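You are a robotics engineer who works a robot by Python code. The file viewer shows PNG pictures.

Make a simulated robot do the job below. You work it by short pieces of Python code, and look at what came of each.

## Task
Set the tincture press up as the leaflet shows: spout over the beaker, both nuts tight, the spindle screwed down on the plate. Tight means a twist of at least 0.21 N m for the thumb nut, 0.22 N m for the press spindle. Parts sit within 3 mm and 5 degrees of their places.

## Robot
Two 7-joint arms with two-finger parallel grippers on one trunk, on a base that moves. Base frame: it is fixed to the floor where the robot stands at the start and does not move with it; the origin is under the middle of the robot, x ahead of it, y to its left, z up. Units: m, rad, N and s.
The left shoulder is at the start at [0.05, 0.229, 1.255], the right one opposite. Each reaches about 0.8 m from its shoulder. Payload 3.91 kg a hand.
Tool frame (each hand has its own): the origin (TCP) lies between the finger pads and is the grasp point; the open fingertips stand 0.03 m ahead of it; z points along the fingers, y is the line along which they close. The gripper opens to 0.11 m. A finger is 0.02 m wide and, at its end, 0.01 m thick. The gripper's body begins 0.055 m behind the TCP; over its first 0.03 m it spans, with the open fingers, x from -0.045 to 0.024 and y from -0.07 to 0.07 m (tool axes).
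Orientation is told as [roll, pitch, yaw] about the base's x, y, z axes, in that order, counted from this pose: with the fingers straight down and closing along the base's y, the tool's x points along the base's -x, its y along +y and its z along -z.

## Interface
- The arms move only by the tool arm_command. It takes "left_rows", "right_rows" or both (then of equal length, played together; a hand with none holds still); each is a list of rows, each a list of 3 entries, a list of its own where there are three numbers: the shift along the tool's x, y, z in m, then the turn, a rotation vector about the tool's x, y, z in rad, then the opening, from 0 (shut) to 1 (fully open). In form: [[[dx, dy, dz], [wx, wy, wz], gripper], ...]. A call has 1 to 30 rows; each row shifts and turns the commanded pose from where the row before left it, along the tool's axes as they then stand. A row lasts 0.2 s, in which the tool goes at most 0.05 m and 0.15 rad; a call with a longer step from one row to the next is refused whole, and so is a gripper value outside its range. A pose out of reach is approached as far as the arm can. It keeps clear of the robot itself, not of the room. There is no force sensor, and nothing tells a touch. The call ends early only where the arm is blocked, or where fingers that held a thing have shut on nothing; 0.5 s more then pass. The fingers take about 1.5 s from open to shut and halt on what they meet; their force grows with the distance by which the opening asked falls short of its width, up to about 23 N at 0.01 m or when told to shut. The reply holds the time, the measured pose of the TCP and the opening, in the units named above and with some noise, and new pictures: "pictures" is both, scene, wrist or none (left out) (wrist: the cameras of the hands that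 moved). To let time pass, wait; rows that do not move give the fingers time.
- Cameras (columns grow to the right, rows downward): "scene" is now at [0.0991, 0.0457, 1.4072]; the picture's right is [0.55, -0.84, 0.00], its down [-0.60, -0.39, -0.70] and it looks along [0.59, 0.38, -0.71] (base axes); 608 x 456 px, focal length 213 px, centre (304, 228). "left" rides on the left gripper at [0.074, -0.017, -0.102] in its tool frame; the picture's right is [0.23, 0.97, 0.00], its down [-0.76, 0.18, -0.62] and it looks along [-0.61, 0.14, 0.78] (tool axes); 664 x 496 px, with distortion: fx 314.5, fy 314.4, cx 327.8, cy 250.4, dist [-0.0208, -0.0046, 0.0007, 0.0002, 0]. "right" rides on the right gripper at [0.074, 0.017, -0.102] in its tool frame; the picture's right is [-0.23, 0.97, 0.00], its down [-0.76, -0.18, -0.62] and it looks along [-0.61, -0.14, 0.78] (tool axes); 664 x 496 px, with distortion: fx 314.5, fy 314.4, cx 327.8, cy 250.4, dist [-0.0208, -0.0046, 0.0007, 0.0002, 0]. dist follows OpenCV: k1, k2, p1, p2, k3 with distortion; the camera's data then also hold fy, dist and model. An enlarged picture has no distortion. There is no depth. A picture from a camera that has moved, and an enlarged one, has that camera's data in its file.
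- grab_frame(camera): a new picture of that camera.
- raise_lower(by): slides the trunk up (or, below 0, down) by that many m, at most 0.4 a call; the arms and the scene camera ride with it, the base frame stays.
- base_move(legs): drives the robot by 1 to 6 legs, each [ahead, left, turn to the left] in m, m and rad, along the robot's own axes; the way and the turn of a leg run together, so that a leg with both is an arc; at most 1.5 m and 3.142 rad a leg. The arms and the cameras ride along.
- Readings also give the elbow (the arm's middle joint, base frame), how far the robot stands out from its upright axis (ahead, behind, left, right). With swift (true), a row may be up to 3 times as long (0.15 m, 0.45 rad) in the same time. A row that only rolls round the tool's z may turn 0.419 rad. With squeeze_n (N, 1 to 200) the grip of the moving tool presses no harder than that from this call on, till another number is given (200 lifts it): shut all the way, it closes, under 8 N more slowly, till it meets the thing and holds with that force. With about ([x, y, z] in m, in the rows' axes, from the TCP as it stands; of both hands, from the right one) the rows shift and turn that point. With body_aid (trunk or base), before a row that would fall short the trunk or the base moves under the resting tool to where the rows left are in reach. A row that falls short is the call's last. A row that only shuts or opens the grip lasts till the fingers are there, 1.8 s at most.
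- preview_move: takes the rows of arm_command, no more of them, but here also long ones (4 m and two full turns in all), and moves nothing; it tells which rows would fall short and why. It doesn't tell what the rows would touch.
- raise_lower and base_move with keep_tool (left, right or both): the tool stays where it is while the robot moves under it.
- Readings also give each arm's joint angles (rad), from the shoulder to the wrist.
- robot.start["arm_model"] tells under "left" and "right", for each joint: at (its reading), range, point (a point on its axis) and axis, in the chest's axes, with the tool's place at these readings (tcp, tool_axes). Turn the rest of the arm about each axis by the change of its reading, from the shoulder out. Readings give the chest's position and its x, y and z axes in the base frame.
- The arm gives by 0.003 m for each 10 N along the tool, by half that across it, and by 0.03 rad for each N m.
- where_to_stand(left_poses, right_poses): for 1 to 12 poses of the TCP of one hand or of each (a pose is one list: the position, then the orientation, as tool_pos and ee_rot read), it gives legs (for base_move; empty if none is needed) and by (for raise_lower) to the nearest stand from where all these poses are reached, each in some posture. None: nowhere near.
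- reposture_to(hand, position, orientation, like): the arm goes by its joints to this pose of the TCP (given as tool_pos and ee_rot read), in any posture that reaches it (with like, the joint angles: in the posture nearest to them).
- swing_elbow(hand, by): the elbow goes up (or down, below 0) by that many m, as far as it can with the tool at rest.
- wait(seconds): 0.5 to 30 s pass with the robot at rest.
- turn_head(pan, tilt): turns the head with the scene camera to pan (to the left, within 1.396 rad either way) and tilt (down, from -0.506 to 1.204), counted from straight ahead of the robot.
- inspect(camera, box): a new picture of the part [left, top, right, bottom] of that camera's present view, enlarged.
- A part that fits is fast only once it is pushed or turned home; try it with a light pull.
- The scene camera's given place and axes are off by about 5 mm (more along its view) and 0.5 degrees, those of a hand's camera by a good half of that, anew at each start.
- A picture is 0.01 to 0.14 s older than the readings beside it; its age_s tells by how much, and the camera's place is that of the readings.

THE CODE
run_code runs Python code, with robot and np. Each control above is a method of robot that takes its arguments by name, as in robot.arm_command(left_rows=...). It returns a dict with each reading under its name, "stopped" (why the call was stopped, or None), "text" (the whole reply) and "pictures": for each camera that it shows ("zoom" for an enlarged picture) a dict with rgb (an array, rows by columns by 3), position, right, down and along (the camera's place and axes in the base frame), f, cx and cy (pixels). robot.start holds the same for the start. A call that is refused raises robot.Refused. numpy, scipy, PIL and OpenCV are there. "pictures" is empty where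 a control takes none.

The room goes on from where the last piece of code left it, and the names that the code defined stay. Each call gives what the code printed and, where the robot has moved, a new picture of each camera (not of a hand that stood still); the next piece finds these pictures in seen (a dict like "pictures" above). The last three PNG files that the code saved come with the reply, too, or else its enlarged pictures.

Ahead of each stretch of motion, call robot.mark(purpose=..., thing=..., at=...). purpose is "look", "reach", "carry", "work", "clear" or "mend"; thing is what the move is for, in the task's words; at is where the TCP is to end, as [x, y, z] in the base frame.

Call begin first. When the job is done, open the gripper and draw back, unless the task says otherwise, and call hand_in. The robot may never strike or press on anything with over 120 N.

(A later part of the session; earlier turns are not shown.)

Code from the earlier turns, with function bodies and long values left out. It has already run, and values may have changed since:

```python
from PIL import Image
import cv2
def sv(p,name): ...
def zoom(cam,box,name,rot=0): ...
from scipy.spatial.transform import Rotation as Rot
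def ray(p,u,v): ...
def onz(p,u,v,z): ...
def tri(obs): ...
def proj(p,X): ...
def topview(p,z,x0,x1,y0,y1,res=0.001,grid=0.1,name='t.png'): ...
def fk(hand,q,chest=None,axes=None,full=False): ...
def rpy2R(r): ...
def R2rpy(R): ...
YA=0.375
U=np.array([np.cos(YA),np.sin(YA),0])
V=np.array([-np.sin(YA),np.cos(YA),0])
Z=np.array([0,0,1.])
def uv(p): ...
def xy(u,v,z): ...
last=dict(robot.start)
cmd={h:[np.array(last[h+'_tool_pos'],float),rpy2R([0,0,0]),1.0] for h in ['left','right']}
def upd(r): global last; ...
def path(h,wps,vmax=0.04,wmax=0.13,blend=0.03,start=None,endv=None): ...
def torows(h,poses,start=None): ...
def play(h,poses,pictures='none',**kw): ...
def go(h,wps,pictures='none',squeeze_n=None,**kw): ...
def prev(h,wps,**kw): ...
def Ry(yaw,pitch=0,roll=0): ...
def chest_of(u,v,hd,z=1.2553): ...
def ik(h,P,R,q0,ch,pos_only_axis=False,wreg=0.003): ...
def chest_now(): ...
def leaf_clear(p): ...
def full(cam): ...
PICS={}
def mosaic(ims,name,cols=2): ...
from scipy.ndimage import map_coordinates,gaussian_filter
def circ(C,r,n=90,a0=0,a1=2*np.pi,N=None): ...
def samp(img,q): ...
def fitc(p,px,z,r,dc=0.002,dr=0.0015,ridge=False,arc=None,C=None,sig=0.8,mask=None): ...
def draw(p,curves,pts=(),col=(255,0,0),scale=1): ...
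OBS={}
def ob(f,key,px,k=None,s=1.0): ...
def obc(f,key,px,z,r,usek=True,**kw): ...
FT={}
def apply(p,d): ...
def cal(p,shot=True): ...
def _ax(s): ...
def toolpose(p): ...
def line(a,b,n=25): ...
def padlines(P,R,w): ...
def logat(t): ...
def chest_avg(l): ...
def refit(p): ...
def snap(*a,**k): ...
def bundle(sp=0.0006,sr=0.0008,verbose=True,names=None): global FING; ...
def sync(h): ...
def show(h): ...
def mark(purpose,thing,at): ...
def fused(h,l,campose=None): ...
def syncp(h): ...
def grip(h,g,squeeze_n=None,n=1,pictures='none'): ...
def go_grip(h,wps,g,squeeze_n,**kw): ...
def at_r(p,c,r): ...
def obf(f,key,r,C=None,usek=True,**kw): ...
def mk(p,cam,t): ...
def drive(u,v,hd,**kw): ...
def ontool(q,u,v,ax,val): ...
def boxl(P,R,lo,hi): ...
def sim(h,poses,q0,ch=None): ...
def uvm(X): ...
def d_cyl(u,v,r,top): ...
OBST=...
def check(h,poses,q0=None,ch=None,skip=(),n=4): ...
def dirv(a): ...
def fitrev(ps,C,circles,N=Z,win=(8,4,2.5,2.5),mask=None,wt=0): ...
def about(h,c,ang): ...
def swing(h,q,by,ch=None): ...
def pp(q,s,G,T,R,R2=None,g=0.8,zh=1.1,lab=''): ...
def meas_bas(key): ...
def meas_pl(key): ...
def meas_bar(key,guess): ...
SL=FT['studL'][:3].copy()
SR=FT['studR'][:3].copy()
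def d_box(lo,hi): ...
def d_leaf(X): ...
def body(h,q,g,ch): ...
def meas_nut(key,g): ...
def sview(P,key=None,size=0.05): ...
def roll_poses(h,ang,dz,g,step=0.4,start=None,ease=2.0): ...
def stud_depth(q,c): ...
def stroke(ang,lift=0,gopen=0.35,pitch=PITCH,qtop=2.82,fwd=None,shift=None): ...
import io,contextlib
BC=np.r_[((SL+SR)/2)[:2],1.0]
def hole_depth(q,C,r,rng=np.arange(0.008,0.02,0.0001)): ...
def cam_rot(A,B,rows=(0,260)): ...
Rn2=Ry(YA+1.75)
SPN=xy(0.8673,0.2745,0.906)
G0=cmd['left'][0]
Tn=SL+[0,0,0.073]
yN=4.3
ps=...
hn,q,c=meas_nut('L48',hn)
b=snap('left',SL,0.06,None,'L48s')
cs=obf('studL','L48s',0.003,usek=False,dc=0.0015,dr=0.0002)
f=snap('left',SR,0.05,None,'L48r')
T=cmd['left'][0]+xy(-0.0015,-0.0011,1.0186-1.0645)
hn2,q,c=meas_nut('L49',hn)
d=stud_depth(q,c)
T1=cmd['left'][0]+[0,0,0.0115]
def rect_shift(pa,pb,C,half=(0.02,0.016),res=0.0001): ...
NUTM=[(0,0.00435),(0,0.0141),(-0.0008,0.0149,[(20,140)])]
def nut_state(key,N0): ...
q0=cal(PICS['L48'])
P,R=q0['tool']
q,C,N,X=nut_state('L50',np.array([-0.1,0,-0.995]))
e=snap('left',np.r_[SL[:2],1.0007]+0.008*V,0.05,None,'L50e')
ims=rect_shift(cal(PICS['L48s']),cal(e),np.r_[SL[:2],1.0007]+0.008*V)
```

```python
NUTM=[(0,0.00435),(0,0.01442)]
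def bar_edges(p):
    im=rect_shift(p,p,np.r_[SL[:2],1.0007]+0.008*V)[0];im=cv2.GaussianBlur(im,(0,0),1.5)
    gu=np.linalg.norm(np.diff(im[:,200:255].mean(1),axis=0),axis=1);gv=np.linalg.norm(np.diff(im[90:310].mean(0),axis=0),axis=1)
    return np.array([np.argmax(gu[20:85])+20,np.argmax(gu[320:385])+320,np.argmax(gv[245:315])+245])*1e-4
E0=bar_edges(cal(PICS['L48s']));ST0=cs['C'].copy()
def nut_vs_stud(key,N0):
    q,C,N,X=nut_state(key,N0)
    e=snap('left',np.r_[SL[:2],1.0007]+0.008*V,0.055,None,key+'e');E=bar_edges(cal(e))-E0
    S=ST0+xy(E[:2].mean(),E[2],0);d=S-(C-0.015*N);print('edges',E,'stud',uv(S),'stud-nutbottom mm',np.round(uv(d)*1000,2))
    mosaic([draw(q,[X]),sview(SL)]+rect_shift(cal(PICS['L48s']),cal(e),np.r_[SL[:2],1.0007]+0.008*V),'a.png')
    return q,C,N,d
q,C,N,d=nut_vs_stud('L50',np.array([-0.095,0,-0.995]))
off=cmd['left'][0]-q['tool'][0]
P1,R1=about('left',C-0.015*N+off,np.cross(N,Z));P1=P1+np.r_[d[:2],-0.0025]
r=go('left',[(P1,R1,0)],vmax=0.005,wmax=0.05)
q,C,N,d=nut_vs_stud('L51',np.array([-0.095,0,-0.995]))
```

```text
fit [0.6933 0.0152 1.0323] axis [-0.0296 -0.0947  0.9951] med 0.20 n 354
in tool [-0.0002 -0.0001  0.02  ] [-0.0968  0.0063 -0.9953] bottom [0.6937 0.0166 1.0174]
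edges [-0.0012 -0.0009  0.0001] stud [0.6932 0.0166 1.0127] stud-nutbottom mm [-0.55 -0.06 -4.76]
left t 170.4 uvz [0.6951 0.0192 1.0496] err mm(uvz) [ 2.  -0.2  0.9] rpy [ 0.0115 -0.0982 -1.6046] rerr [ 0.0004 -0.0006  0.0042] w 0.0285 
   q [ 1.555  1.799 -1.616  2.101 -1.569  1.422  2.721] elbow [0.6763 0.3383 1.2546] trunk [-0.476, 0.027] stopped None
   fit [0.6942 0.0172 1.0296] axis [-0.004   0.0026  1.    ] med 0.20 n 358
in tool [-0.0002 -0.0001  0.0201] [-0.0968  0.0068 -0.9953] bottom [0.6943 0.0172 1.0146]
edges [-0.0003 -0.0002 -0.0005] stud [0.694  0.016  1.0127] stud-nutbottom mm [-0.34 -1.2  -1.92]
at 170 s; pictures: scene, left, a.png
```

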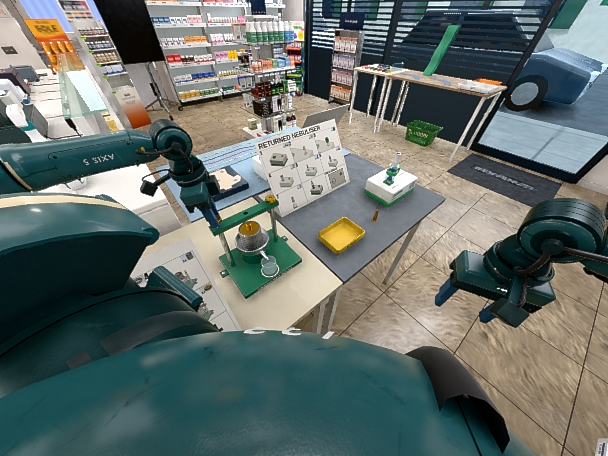

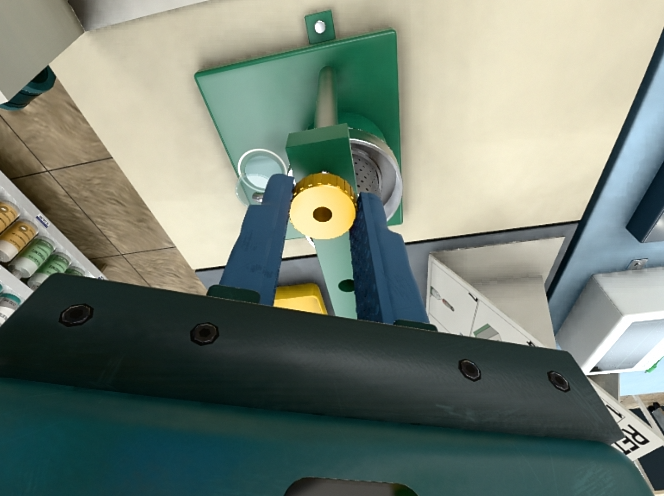

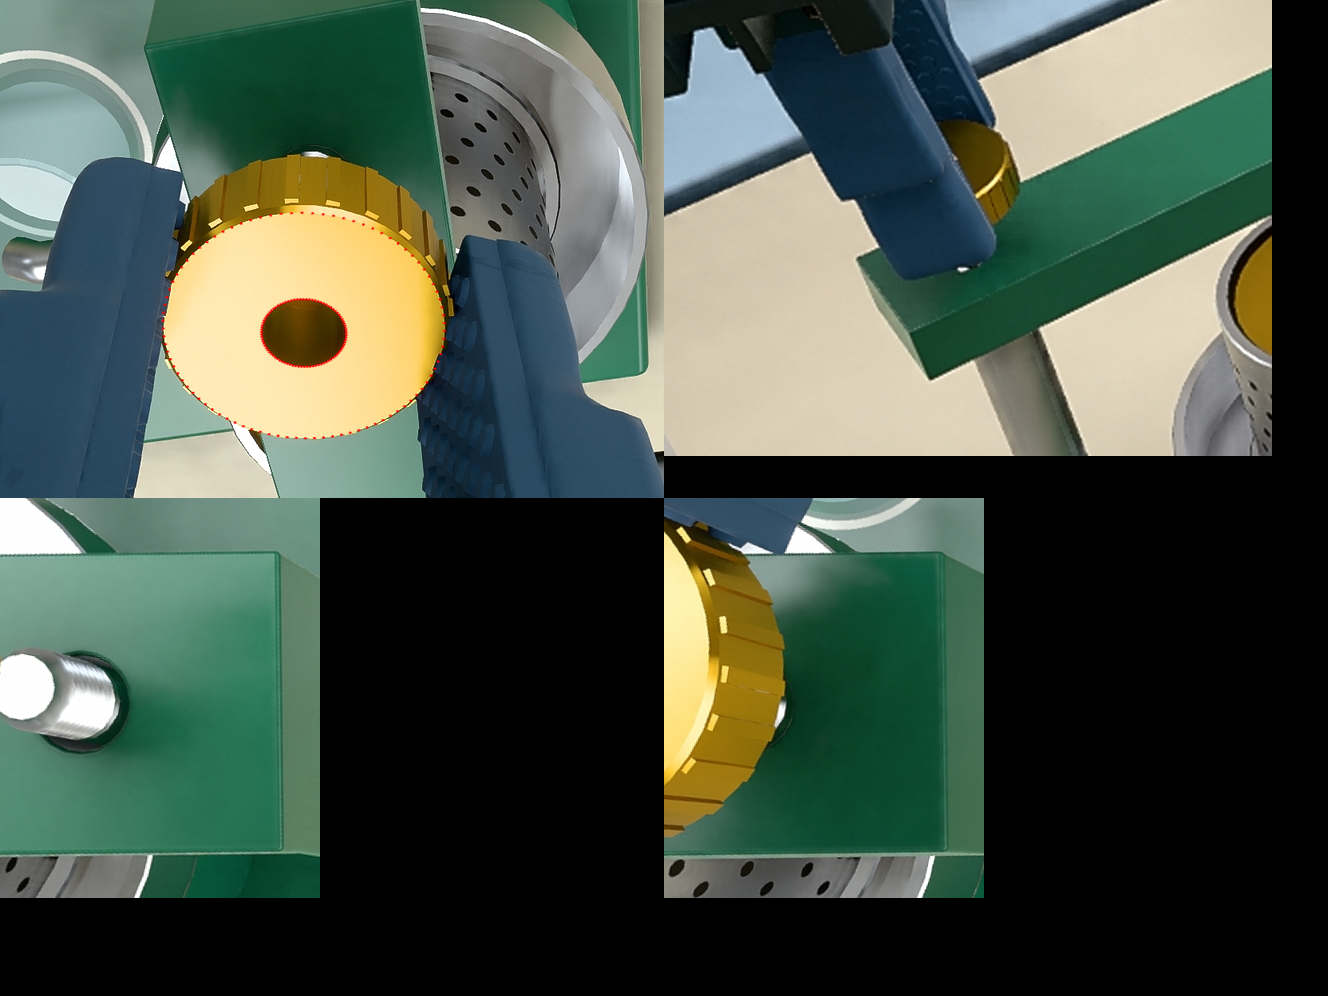

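```python
mark('carry','second thumb nut',cmd['left'][0]-[0,0,0.011])
r=go('left',[(cmd['left'][0]+xy(-0.0002,-0.0002,-0.0048),None,0)],vmax=0.004)
q,C,N,d=nut_vs_stud('L52',np.array([-0.095,0,-0.995]))
if d[2]>0.0015:
    r=go('left',[(cmd['left'][0]+xy(0,0,-(C[2]-1.0186)),None,0)],vmax=0.004)
    q,C,N,d=nut_vs_stud('L53',np.array([-0.095,0,-0.995]))
```

```text
left t 171.2 uvz [0.6945 0.0191 1.0452] err mm(uvz) [ 1.5 -0.1  1.3] rpy [ 0.0108 -0.0972 -1.605 ] rerr [0.0014 0.0001 0.0037] w 0.0285 
   q [ 1.546  1.796 -1.625  2.101 -1.576  1.408  2.723] elbow [0.6755 0.3349 1.2565] trunk [-0.476, 0.027] stopped None
   fit [0.6936 0.0171 1.0251] axis [-0.0038  0.0008  1.    ] med 0.20 n 358
in tool [-0.0002 -0.0001  0.0201] [-0.0969  0.0065 -0.9953] bottom [0.6936 0.0171 1.0101]
edges [-0.0009 -0.0008 -0.0001] stud [0.6934 0.0164 1.0127] stud-nutbottom mm [-0.27 -0.76  2.56]
left t 172.2 uvz [0.6952 0.0192 1.0412] err mm(uvz) [ 2.3 -0.   3.8] rpy [ 0.0096 -0.096  -1.604 ] rerr [0.0027 0.0012 0.0046] w 0.0285 
   q [ 1.538  1.794 -1.632  2.096 -1.581  1.395  2.721] elbow [0.6796 0.3352 1.2537] trunk [-0.476, 0.027] stopped None
   fit [0.6944 0.0175 1.0209] axis [-0.0005  0.0002  1.    ] med 0.19 n 356
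in tool [-0.0002 -0.0001  0.0201] [-0.0953  0.0092 -0.9954] bottom [0.6944 0.0175 1.0059]
edges [-0.0004 -0.0003 -0.0004] stud [0.6939 0.0161 1.0127] stud-nutbottom mm [-0.53 -1.45  6.76]
at 172 s; pictures: scene, left, a.png
```

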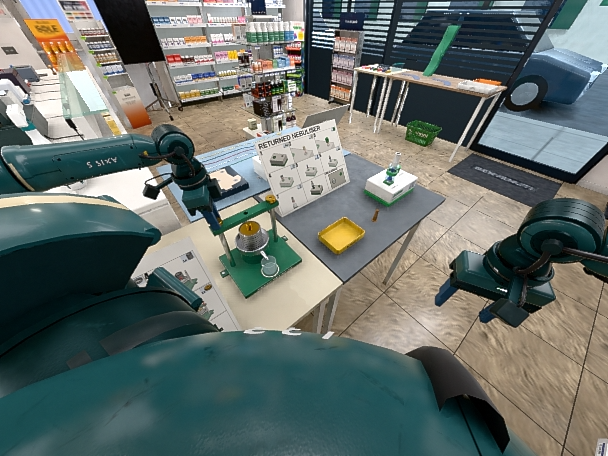

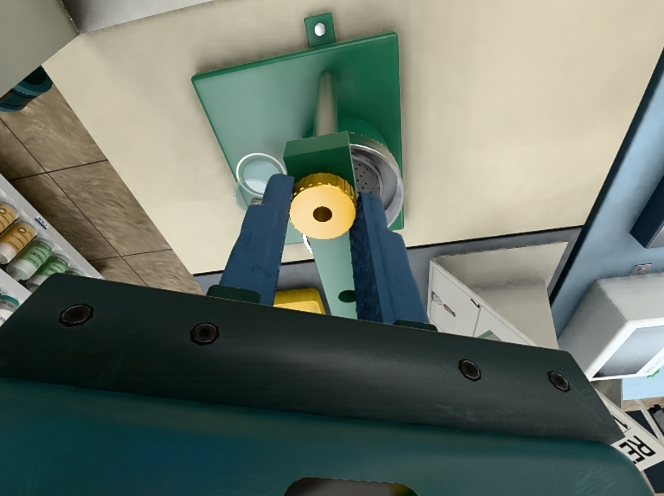

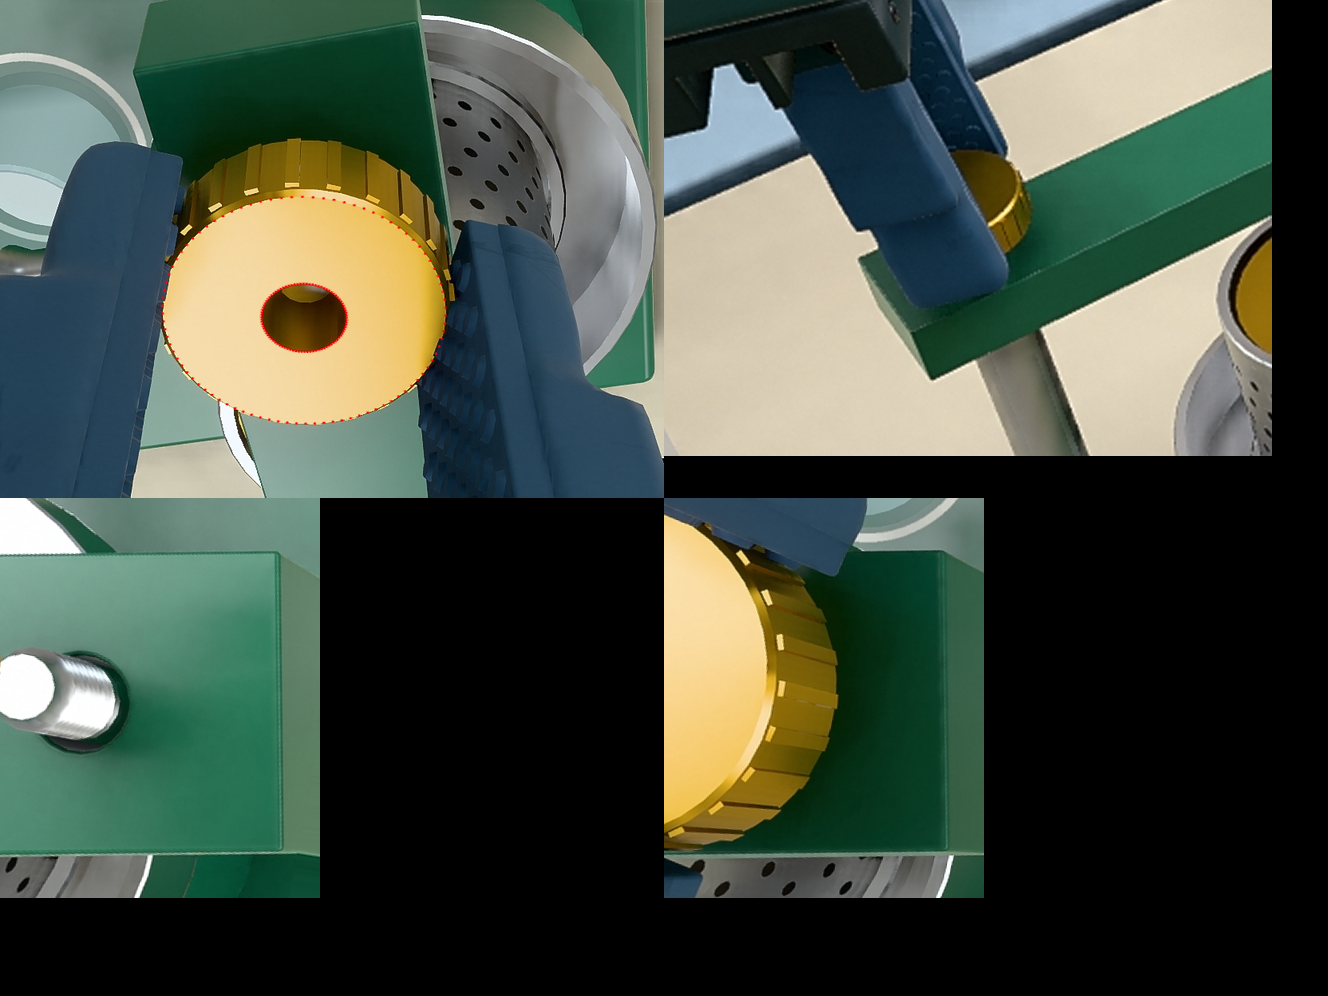

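```python
Rv=Ry(YA+4.33)
Pc=cmd['left'][0]+cmd['left'][1]@[-0.0002,-0.0001,0.0201]+[0,0,0.0209+0.002]
mark('mend','second thumb nut',Pc)
st=(cmd['left'][0],cmd['left'][1],0.35)
r=play('left',[st]+path('left',[(Pc,Rv,0.35)],start=st,wmax=0.06))
hn2,q,c=meas_nut('L54',np.array([0,0,0.0212]));d=stud_depth(q,c);print(d)
C,N,X=fitrev(q,c['C'],NUTM,win=(4,3,2),wt=30);P,R=q['tool'];print(R.T@(C-P))
sv(q,'a.png')
```

```text
left t 173.7 uvz [0.6946 0.0172 1.0412] err mm(uvz) [2.5 0.1 0.9] rpy [-0.0033 -0.0025 -1.58  ] rerr [-0.0025  0.0034 -0.0018] w 0.0385 
   q [ 1.524  1.73  -1.613  2.079 -1.604  1.489  2.796] elbow [0.6867 0.3184 1.254 ] trunk [-0.476, 0.027] stopped None
nut hole [0.6941 0.017  1.02  ] tool [-0.0002 -0.0001  0.0212] r 0.00436 rms 0.15
(np.float64(0.006749999999999985), np.float64(-0.002), 125, -215)
   fit [0.6943 0.0177 1.021 ] axis [-0.0008 -0.0054  1.    ] med 0.19 n 357
[ 0.0005 -0.0003  0.0201]
at 174 s; pictures: scene, left, a.png
```

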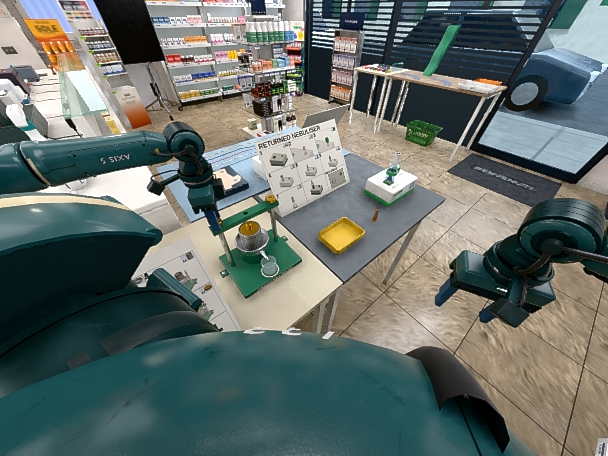

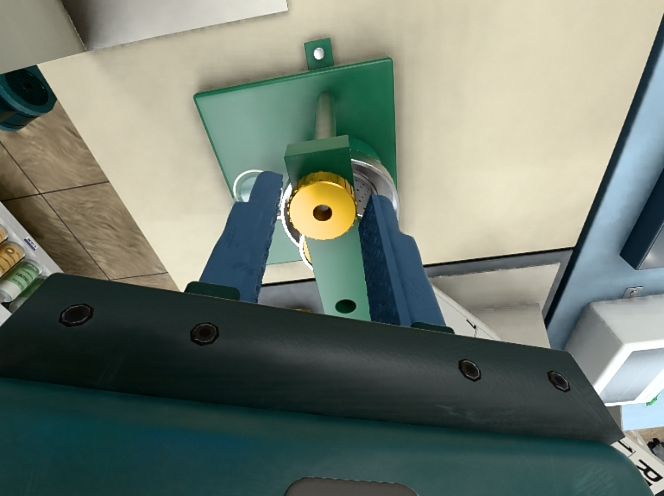

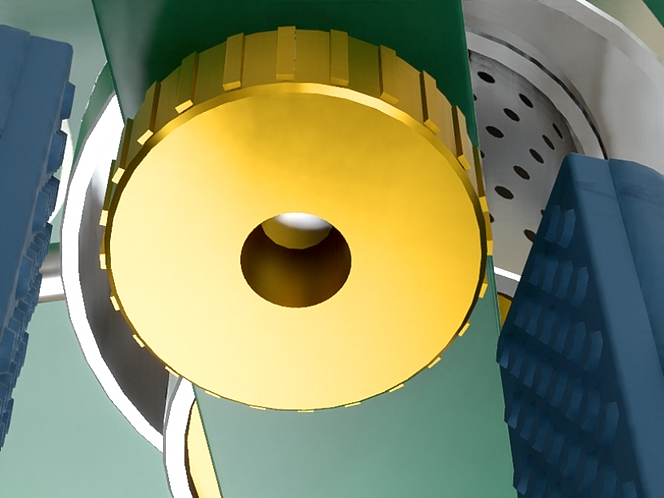

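```python
mark('work','second thumb nut',cmd['left'][0]-[0,0,0.004])
dep=d[0];ims=[]
for i in range(3):
    with contextlib.redirect_stdout(io.StringIO()) as buf:
        if i==0:
            r=grip('left',0);r=play('left',roll_poses('left',5.6,0.0018,0,step=0.415))
        else: r=stroke(5.64,lift=0.0007 if i==1 else 0)
    if r['stopped']: print(buf.getvalue());break
    show('left');hn2,q,c=meas_nut('L55',np.array([0.0002,-0.0001,0.021]));d=stud_depth(q,c);print(d,'advance',dep-d[0]);ims.append(q)
    adv=dep-d[0];dep=d[0]
    if not 0.0008<adv<0.0015: break
mosaic(ims[-3:]+[sview(SL)],'a.png')
```

```text
left t 177.6 uvz [0.6944 0.017  1.0415] err mm(uvz) [ 2.2 -0.2  3. ] rpy [-0.0006 -0.0021 -0.8949] rerr [-0.002  -0.0008  0.0001] w 0.0285 
   q [ 1.412  1.73  -1.511  2.082 -1.597  1.471 -2.8  ] elbow [0.6883 0.3175 1.2578] trunk [-0.476, 0.027] stopped None
nut hole [0.6942 0.0171 1.0201] tool [ 0.0001 -0.0001  0.021 ] r 0.00435 rms 0.13
(np.float64(0.005549999999999987), np.float64(-0.002), 94, -91) advance 0.001199999999999998
left t 185.3 uvz [0.6943 0.0167 1.0393] err mm(uvz) [ 2.1 -0.5  1.2] rpy [ 0.     -0.0012 -0.9137] rerr [-0.0009 -0.0007  0.0013] w 0.0289 
   q [ 1.328  1.73  -1.429  2.082 -1.587  1.466 -2.815] elbow [0.6892 0.3141 1.258 ] trunk [-0.473, 0.03] stopped None
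nut hole [0.6942 0.0168 1.0181] tool [ 0.0001 -0.0001  0.021 ] r 0.00436 rms 0.13
(np.float64(0.004499999999999988), np.float64(-0.002), 110, -88) advance 0.0010499999999999989
left t 193.8 uvz [0.6935 0.017  1.0368] err mm(uvz) [ 1.3 -0.2 -0.2] rpy [-0.0006 -0.0028 -0.9218] rerr [-0.0026 -0.0012 -0.0018] w 0.0289 
   q [ 1.318  1.731 -1.428  2.084 -1.588  1.456 -2.824] elbow [0.6845 0.3162 1.2577] trunk [-0.473, 0.03] stopped None
nut hole [0.6935 0.0168 1.0159] tool [ 0.0001 -0.      0.021 ] r 0.00438 rms 0.13
(np.float64(0.003349999999999991), np.float64(-0.002), 185, -97) advance 0.0011499999999999974
at 194 s; pictures: scene, left, a.png
```

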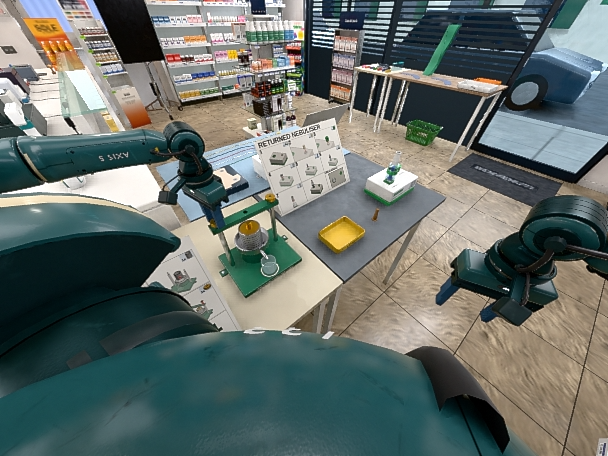

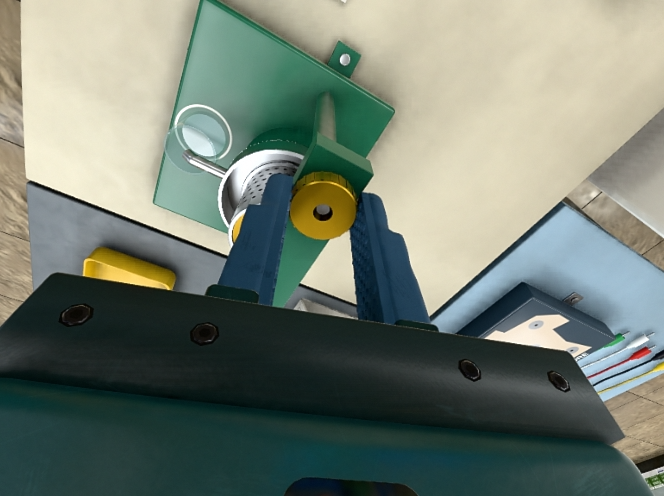

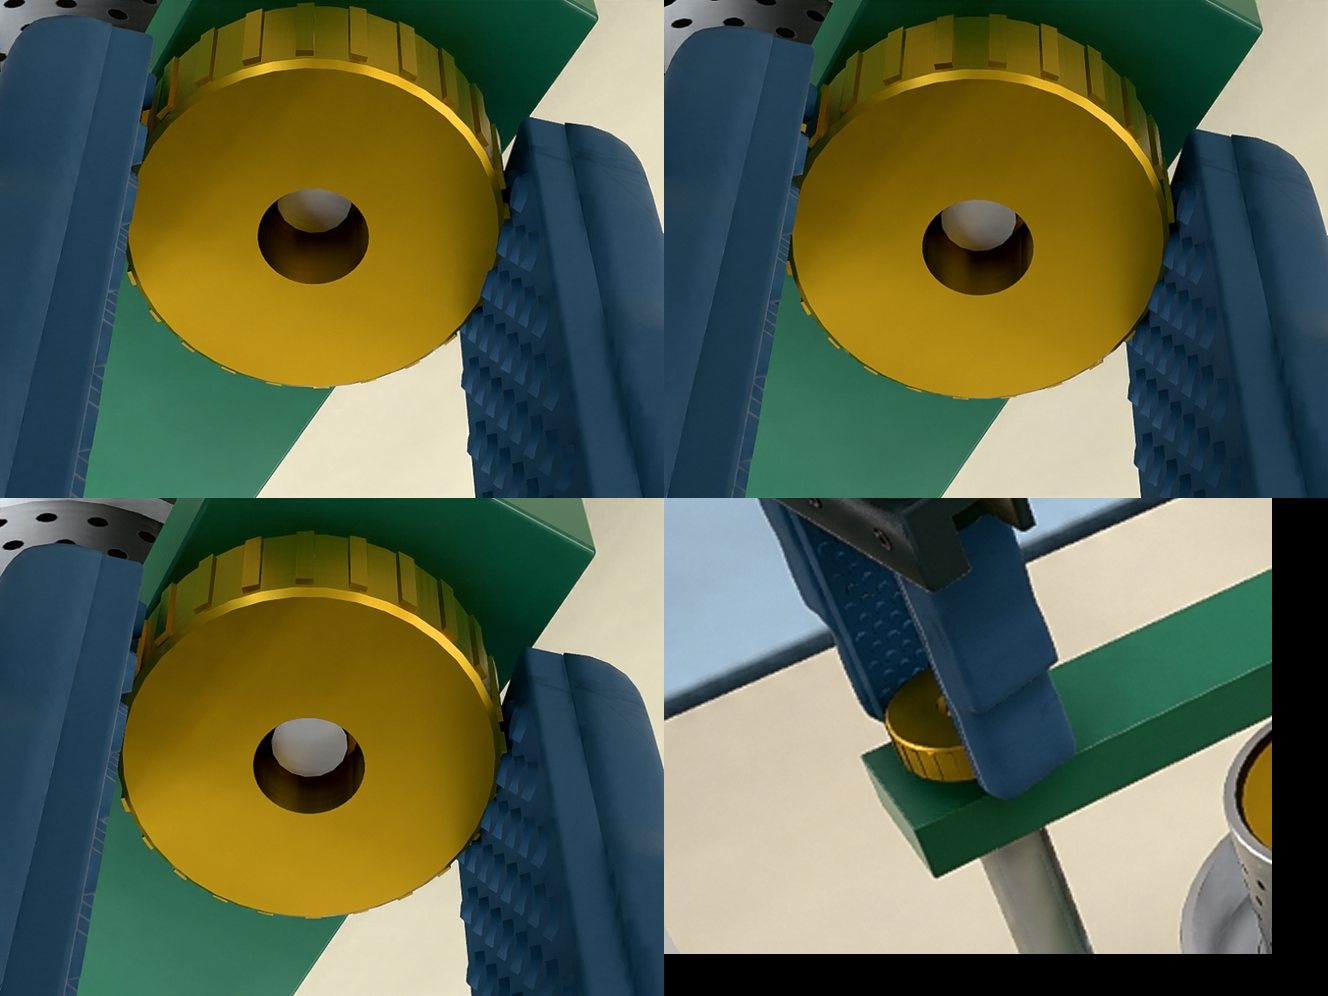

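```python
def knurl(q,c):
    P,R=q['tool'];az=np.arctan2(R[:,0]@V,R[:,0]@U)+0.23;n=240
    img=np.asarray(q['rgb']).astype(np.float32)
    s=np.mean([samp(img,proj(q,circ(c['C']-[0,0,z],0.0152,n,az-0.7854,az+0.7854))[None])[0].sum(-1) for z in (0.0012,0.0014,0.0016)],0)
    s=s-gaussian_filter(s,20);f=np.fft.rfft(s*np.hanning(n))[6];return np.angle(f)/24
def lag():
    P,R=fused('left',last);return Rot.from_matrix(R@cmd['left'][1].T).as_rotvec()[2]
with contextlib.redirect_stdout(io.StringIO()): r=stroke(1.9,fwd=3.6)
ims=[];rec=[]
for i in range(7):
    with contextlib.redirect_stdout(io.StringIO()):
        if i: r=play('left',roll_poses('left',0.22,0,0,step=0.2))
        hn2,q,c=meas_nut('L56',np.array([0.0002,-0.0001,0.021]))
    rec.append((1.9+0.22*i,lag(),knurl(q,c),stud_depth(q,c)[0],last['left_gripper_width'],last['left_joint angles'][6]+0.22*i));print(np.array(rec[-1]));ims.append(np.asarray(q['rgb'])[:330,100:540])
    slips=sum(abs((rec[k][2]-rec[k-1][2]+0.131)%0.262-0.131)>0.02 for k in range(1,len(rec)))
    if r['stopped'] or slips>=3: break
mosaic(ims,'a.png',cols=3)
```

```text
[ 1.9     0.003  -0.0748  0.0029  0.0289 -1.122 ]
[ 2.12    0.0089 -0.1142  0.0029  0.029  -1.112 ]
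[ 2.34    0.0063 -0.0068  0.0029  0.0282 -1.11  ]
[ 2.56    0.0178 -0.0442  0.0029  0.0282 -1.101 ]
at 202 s; pictures: scene, left, a.png
```

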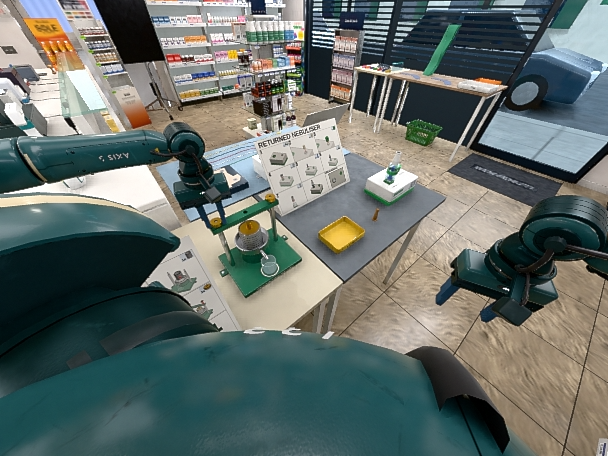

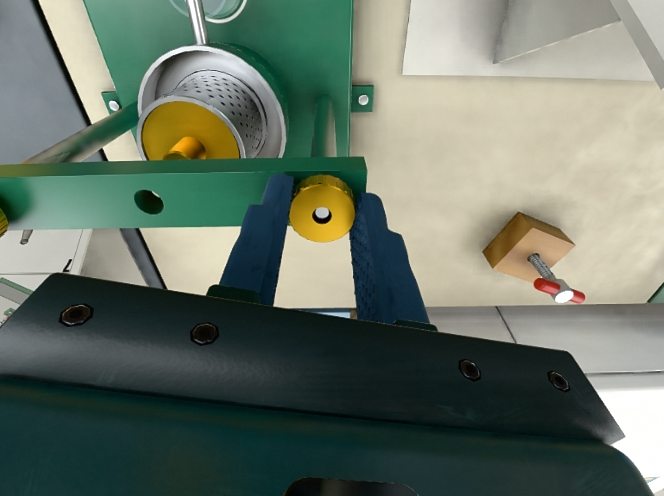

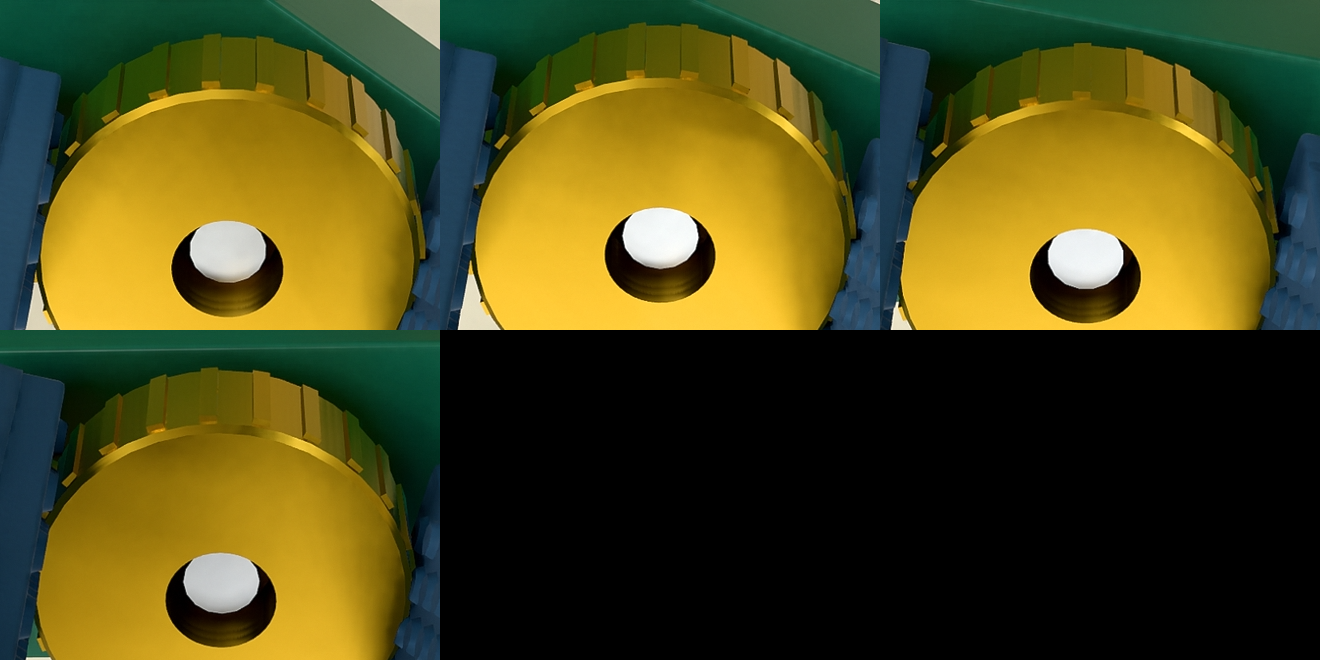

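```python
print([x[3] for x in rec])
A=full('left');q0=np.array(last['left_joint angles'])
mark('clear','second thumb nut',cmd['left'][0])
r=grip('left',0.38)
B_=full('left');print(cam_rot(A,B_),np.array(last['left_joint angles'])-q0)
hn2,q,c=meas_nut('L57',np.array([0.0002,-0.0001,0.021]));print(stud_depth(q,c),knurl(q,c))
e=snap('left',xy(0.8673,0.2745,0.875),0.09,None,'L57sp');f=snap('left',BC,0.06,None,'L57c');obf('barC2','L57c',0.0069,C=np.r_[BC[:2],1.0007],dc=0.0015,dr=0.0004,usek=False,sig=1.2)
for k in ['L57sp','L45sp','L2b']: obf('hub',k,0.0085,C=SPN,dc=0.003,dr=0.001)
OBS.pop(('barC2','L43c'))
for k in ['L17','L18','S14']: OBS.pop(('pan2',k))
bundle(names=['hub','barC2','studL','studR'])
H=FT['hub'][:3].copy()
mosaic([draw(cal(PICS[k]),[circ(H,FT['hub'][3]),line(H,H-[0,0,0.106])]) for k in ['L57sp','L45sp','L2b','L57c']],'a.png')
```

```text
[np.float64(0.0029499999999999917), np.float64(0.0029499999999999917), np.float64(0.002899999999999991), np.float64(0.002899999999999991)]
left t 202.1 uvz [0.6931 0.0174 1.0363] err mm(uvz) [ 0.9  0.3 -0.3] rpy [ 0.0006 -0.0008  0.1237] rerr [ 0.0007 -0.0008  0.0037] w 0.0424 
   q [ 1.323  1.731 -1.435  2.086 -1.59   1.457 -1.775] elbow [0.6865 0.3194 1.2597] trunk [-0.473, 0.03] stopped None
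(array([-0.0042,  0.0012,  0.0144]), 97) [-0.002  0.     0.     0.     0.     0.    -0.014]
nut hole [0.6945 0.0171 1.0153] tool [-0.0015 -0.0001  0.021 ] r 0.00437 rms 0.14
(np.float64(0.002899999999999991), np.float64(-0.002), 309, -145) -0.06328147801806461
barC2 L57c [307.9 259.2] uv [ 0.6957 -0.0672  1.0007] r 0.0069 rms 0.33 n 118
hub L57sp [417.1 367.2] uv [0.8651 0.2724 0.906 ] r 0.0089 rms 0.17 n 120
hub L45sp [307.9   8.4] uv [0.8702 0.2769 0.906 ] r 0.0089 rms 0.12 n 59
hub L2b [180.6 228.9] uv [0.8678 0.2737 0.906 ] r 0.0089 rms 0.14 n 120
cost 70.90746099117281 dof 227 finger [0.0097 0.0009 0.0298]
scene [ 3.3  0.5 -9.  -3.7  6.  -7.9] +- [1.4 1.2 1.1 1.6 1.9 1.2]
left [ 1.3 -0.8  4.7  1.7  4.3 -2.1] +- [0.1 0.4 0.7 0.8 0.7 0.7]
right [-2.9 -2.4 -0.5  0.8  1.4 -4.2] +- [0.2 0.5 0.7 1.3 1.2 0.9]
barC2     [ 0.6955 -0.0675  1.0009] r -0.0000 [0.2 0.4 0.9]
hub       [0.8688 0.2758 0.9024] r 0.0090 [0.3 0.4 1. ]
studL     [0.6941 0.0171 1.013 ] r 0.0000 [0.2 0.2 0.8]
studR     [ 0.6961 -0.1529  1.0131] r -0.0000 [0.2 0.2 0.9]
at 202 s; pictures: scene, left, a.png
```

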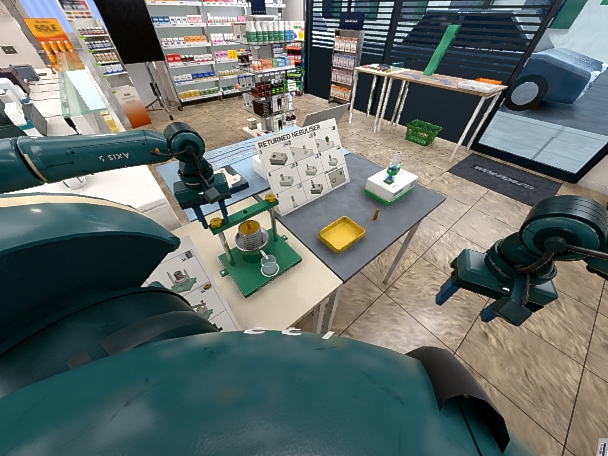

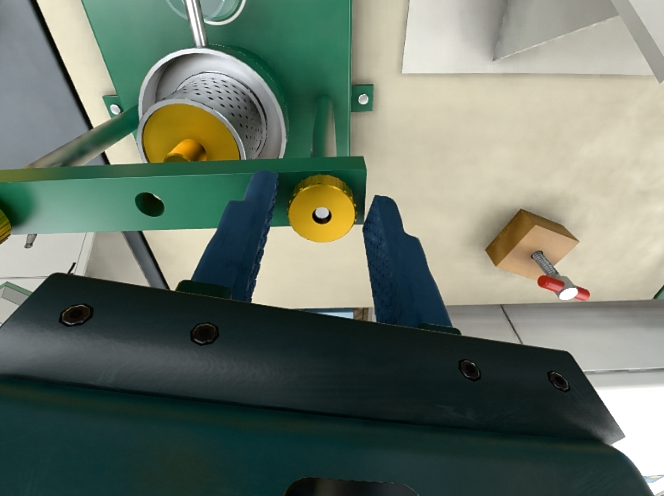

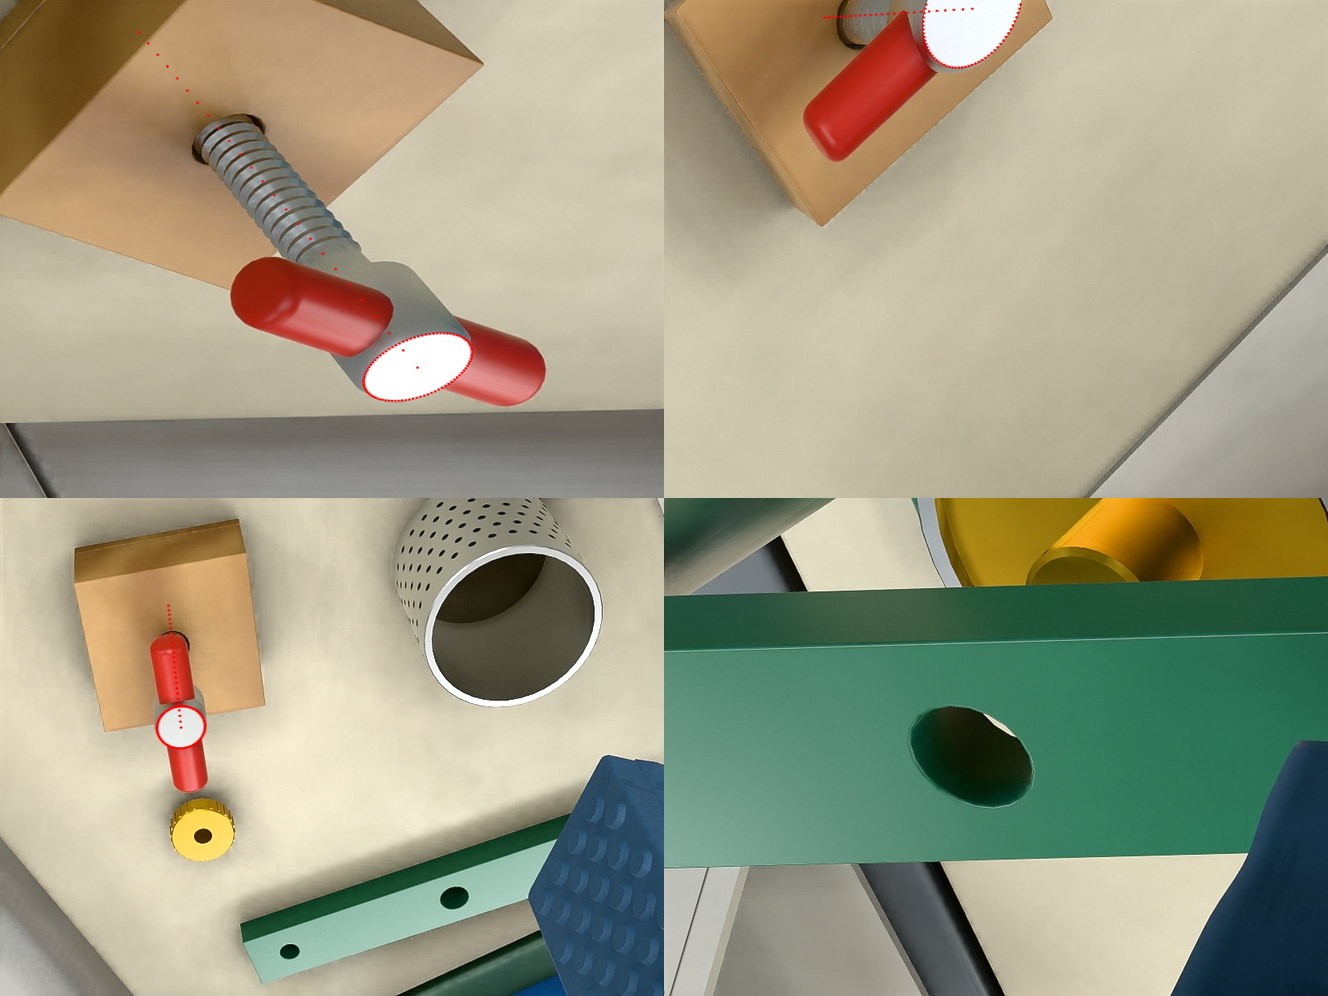

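```python
def red_axis(q,z):
    im=np.asarray(q['rgb']).astype(int);m=(im[...,0]>90)&(im[...,0]>2.2*im[...,1])&(im[...,0]>2.2*im[...,2])
    ys,xs=np.nonzero(m);X=np.array([onz(q,x,y,z) for x,y in zip(xs[::7],ys[::7])])[:,:2];c=X.mean(0);w,v=np.linalg.eigh(np.cov((X-c).T));a=np.arctan2(v[1,1],v[0,1])
    return (a-YA)%np.pi
ah=red_axis(cal(PICS['L2b']),0.893);print(np.degrees(ah))
Rh=Ry(YA+ah);Gh=H+[0,0,0.006]
syncp('left');T=cmd['left'][0];y0=R2rpy(cmd['left'][1])[2]-YA
OBST['nutL']=d_cyl(0.694,0.017,0.016,1.016);OBST['nutR']=d_cyl(0.696,-0.153,0.016,1.016)
ps=path('left',[(T+[0,0,0.045],Ry(YA+y0+0.1),0.38),(xy(0.84,0.2,1.07),Ry(YA+ah-0.25),0.36),(Gh+[0,0,0.11],Rh,0.34),(Gh+[0,0,0.035],Rh,0.34)],blend=[0.02,0.08,0.04],wmax=0.145);check('left',ps+[(Gh,Rh,0.34)],n=6,skip=('spindle',))
t=robot.preview_move(left_rows=torows('left',ps+[(Gh,Rh,0.34)]))['text'];print(t)
if t.startswith('every'):
    mark('reach','press spindle',Gh)
    r=play('left',ps)
    a=snap('left',H-[0,0,0.02],0.08,None,'L58');q=cal(a);c=obf('hub','L58',0.009,dc=0.002);print(uv(a['tool'][0]))
    hd=dirv(ah);n=np.cross(hd,H-q['position']);n/=np.linalg.norm(n);C=c['C']-[0,0,0.01]
    Image.fromarray(draw(q,[circ(c['C'],0.009),line(C-0.031*hd+0.007*n,C+0.031*hd+0.007*n),line(C-0.031*hd-0.007*n,C+0.031*hd-0.007*n),circ(np.r_[c['C'][:2],0.835],0.0068)])).save('a.png')
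```

```text
67.81595996337482
  rows 16 clear: [(('fing', 'nutL'), np.float64(0.01), 0), (('fing', 'postL'), np.float64(0.018), 0), (('fing', 'bar'), np.float64(0.021), 0), (('fing', 'block'), np.float64(0.039), 15), (('body', 'leaflet'), np.float64(0.067), 0), (('fing', 'leaflet'), np.float64(0.07), 1)]
  qend [ 1.5   2.02 -2.07  1.37 -1.41  1.03 -1.4 ] elbow [0.6381 0.3955 1.2494] err 0.0000 q7 range [-1.75 -1.37]
every row is in reach
left t 205.6 uvz [0.8656 0.2776 0.9435] err mm(uvz) [-3.2  1.8  0.1] rpy [0.0012 0.     1.563 ] rerr [-0.      0.0012  0.0044] w 0.0363 
   q [ 1.543  2.098 -1.948  1.435 -1.497  1.176 -1.377] elbow [0.624  0.4129 1.2469] trunk [-0.473, 0.03] stopped None
hub L58 [318.3 310.7] uv [0.8688 0.2756 0.9024] r 0.0090 rms 0.14 n 120
[0.8655 0.2777 0.9435]
at 206 s; pictures: scene, left, a.png
```

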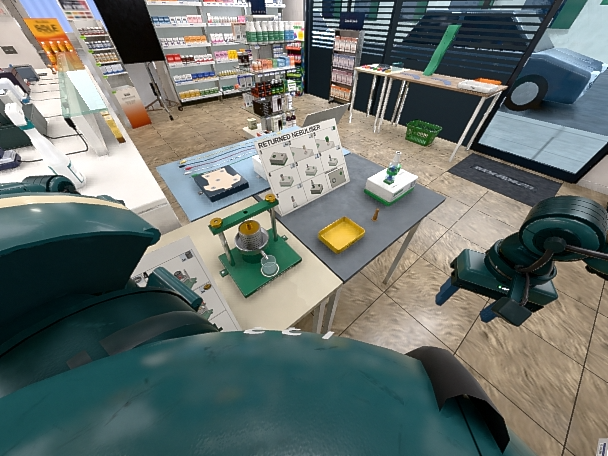

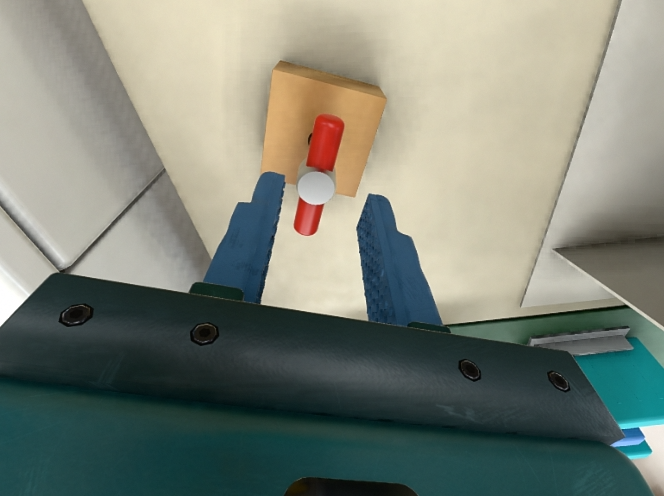

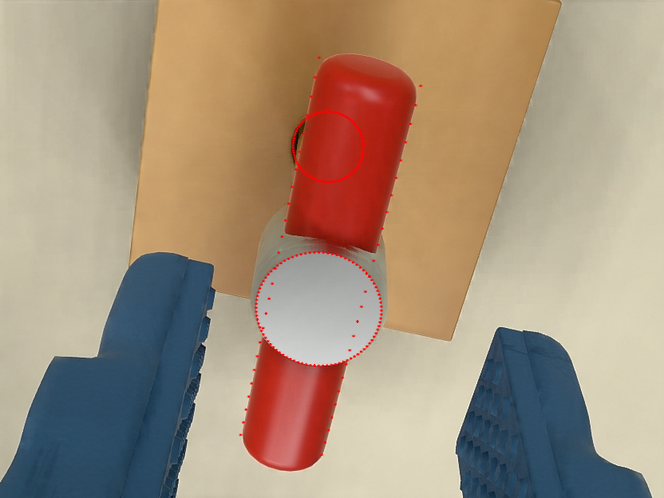

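```python
G=cmd['left'][0]+c['C']+[0,0,0.006]-a['tool'][0]
r=go('left',[(G+[0,0,0.022],Rh,0.32),(G,Rh,0.32)],vmax=0.015,blend=0.005)
def meas_hub(key,g):
    P,R=fused('left',last);a=snap('left',P+R@[0.005,0,0.025],0.075,None,key);q=cal(a);P,R=a['tool']
    c=fitc(q,None,0,0.009,C=P+R@g,dc=0.002,dr=0.0003);t=R.T@(c['C']-P);print('hub',uv(c['C']),'tool',t,'by radius',R.T@(at_r(q,c,0.009)-P),'r %.5f rms %.2f'%(c['r'],c['rms']))
    return t,q,c
P,R=fused('left',last)
hs,q,c=meas_hub('L59',R.T@(H-P))
if np.linalg.norm(hs[:2])<0.0012:
    r=grip('left',0,n=2);hs,q,c=meas_hub('L60',hs)
Image.fromarray(draw(q,[circ(c['C'],0.009),circ(np.r_[c['C'][:2],0.835],0.0068),circ(np.r_[c['C'][:2],0.835],0.006)])).save('a.png')
```

```text
left t 206.8 uvz [0.8709 0.2736 0.9084] err mm(uvz) [-1.3 -0.2  0.1] rpy [ 0.0005 -0.0004  1.5629] rerr [0.0004 0.0005 0.0043] w 0.0363 
   q [ 1.578  2.028 -2.089  1.358 -1.456  1.07  -1.395] elbow [0.6365 0.3955 1.2416] trunk [-0.473, 0.03] stopped None
hub [0.8689 0.2757 0.9024] tool [-0.0011  0.0025  0.006 ] by radius [-0.0009  0.0024  0.0057] r 0.00903 rms 0.13
at 207 s; pictures: scene, left, a.png
```

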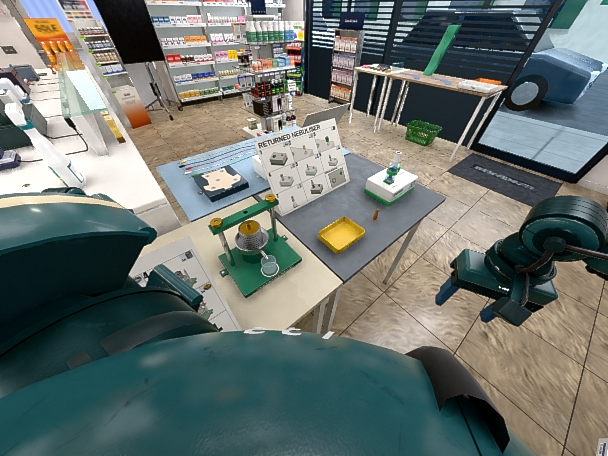

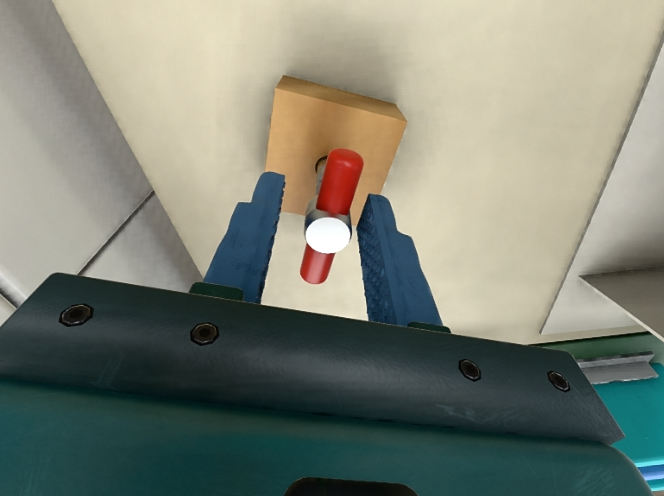

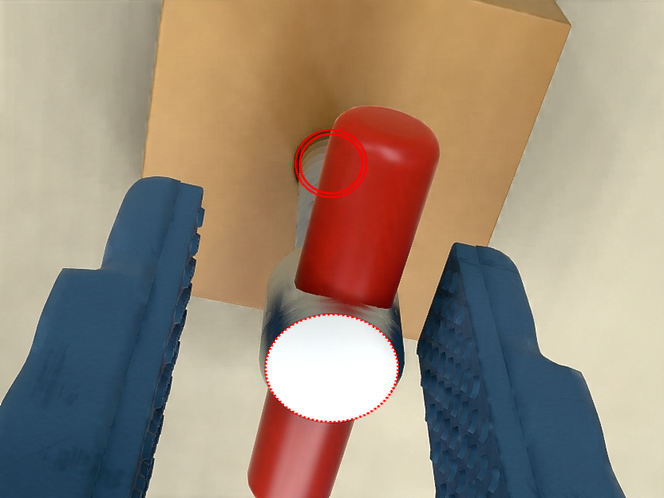

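```python
G=cmd['left'][0]+Rh@np.r_[hs[:2],0]
r=play('left',[(G,Rh,0.28),(G,Rh,0.28),(G,Rh,0),(G,Rh,0)])
hs,q,c=meas_hub('L60',np.array([0,0,0.006]));im0=draw(q,[circ(c['C'],0.009),circ(np.r_[c['C'][:2],0.835],0.0068)])
mark('carry','press spindle',BC+[0,0,0.07])
r=go('left',[(G+[0,0,0.07],None,0)],vmax=0.018)
hs,q,c=meas_hub('L61',hs);P,R=q['tool']
z=snap('left',P+R@[0,0,0.09],0.04,None,'L61t')
mosaic([im0,draw(q,[circ(c['C'],0.009)]),draw(cal(z),[circ(c['C']+0.1*R[:,2],0.006)])],'a.png')
```

```text
left t 208.0 uvz [0.8684 0.2758 0.9082] err mm(uvz) [-1.9  0.1 -0.1] rpy [-0.0003 -0.0001  1.5634] rerr [ 0.0001 -0.0003  0.0048] w 0.0191 
   q [ 1.573  2.039 -2.086  1.37  -1.459  1.068 -1.393] elbow [0.6351 0.3986 1.2399] trunk [-0.473, 0.03] stopped None
hub [0.8685 0.2756 0.9023] tool [-0.0001 -0.0002  0.006 ] by radius [-0.     -0.0002  0.0059] r 0.00900 rms 0.15
left t 209.6 uvz [0.87   0.2757 0.9777] err mm(uvz) [-0.3  0.  -0.6] rpy [ 0.0003 -0.0006  1.563 ] rerr [0.0006 0.0003 0.0044] w 0.0191 
   q [ 1.503  2.117 -1.824  1.454 -1.497  1.265 -1.375] elbow [0.6184 0.4155 1.2582] trunk [-0.473, 0.03] stopped None
hub [0.8703 0.2758 0.9723] tool [-0.0001 -0.0001  0.006 ] by radius [ 0.     -0.0002  0.0059] r 0.00901 rms 0.14
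at 210 s; pictures: scene, left, a.png
```

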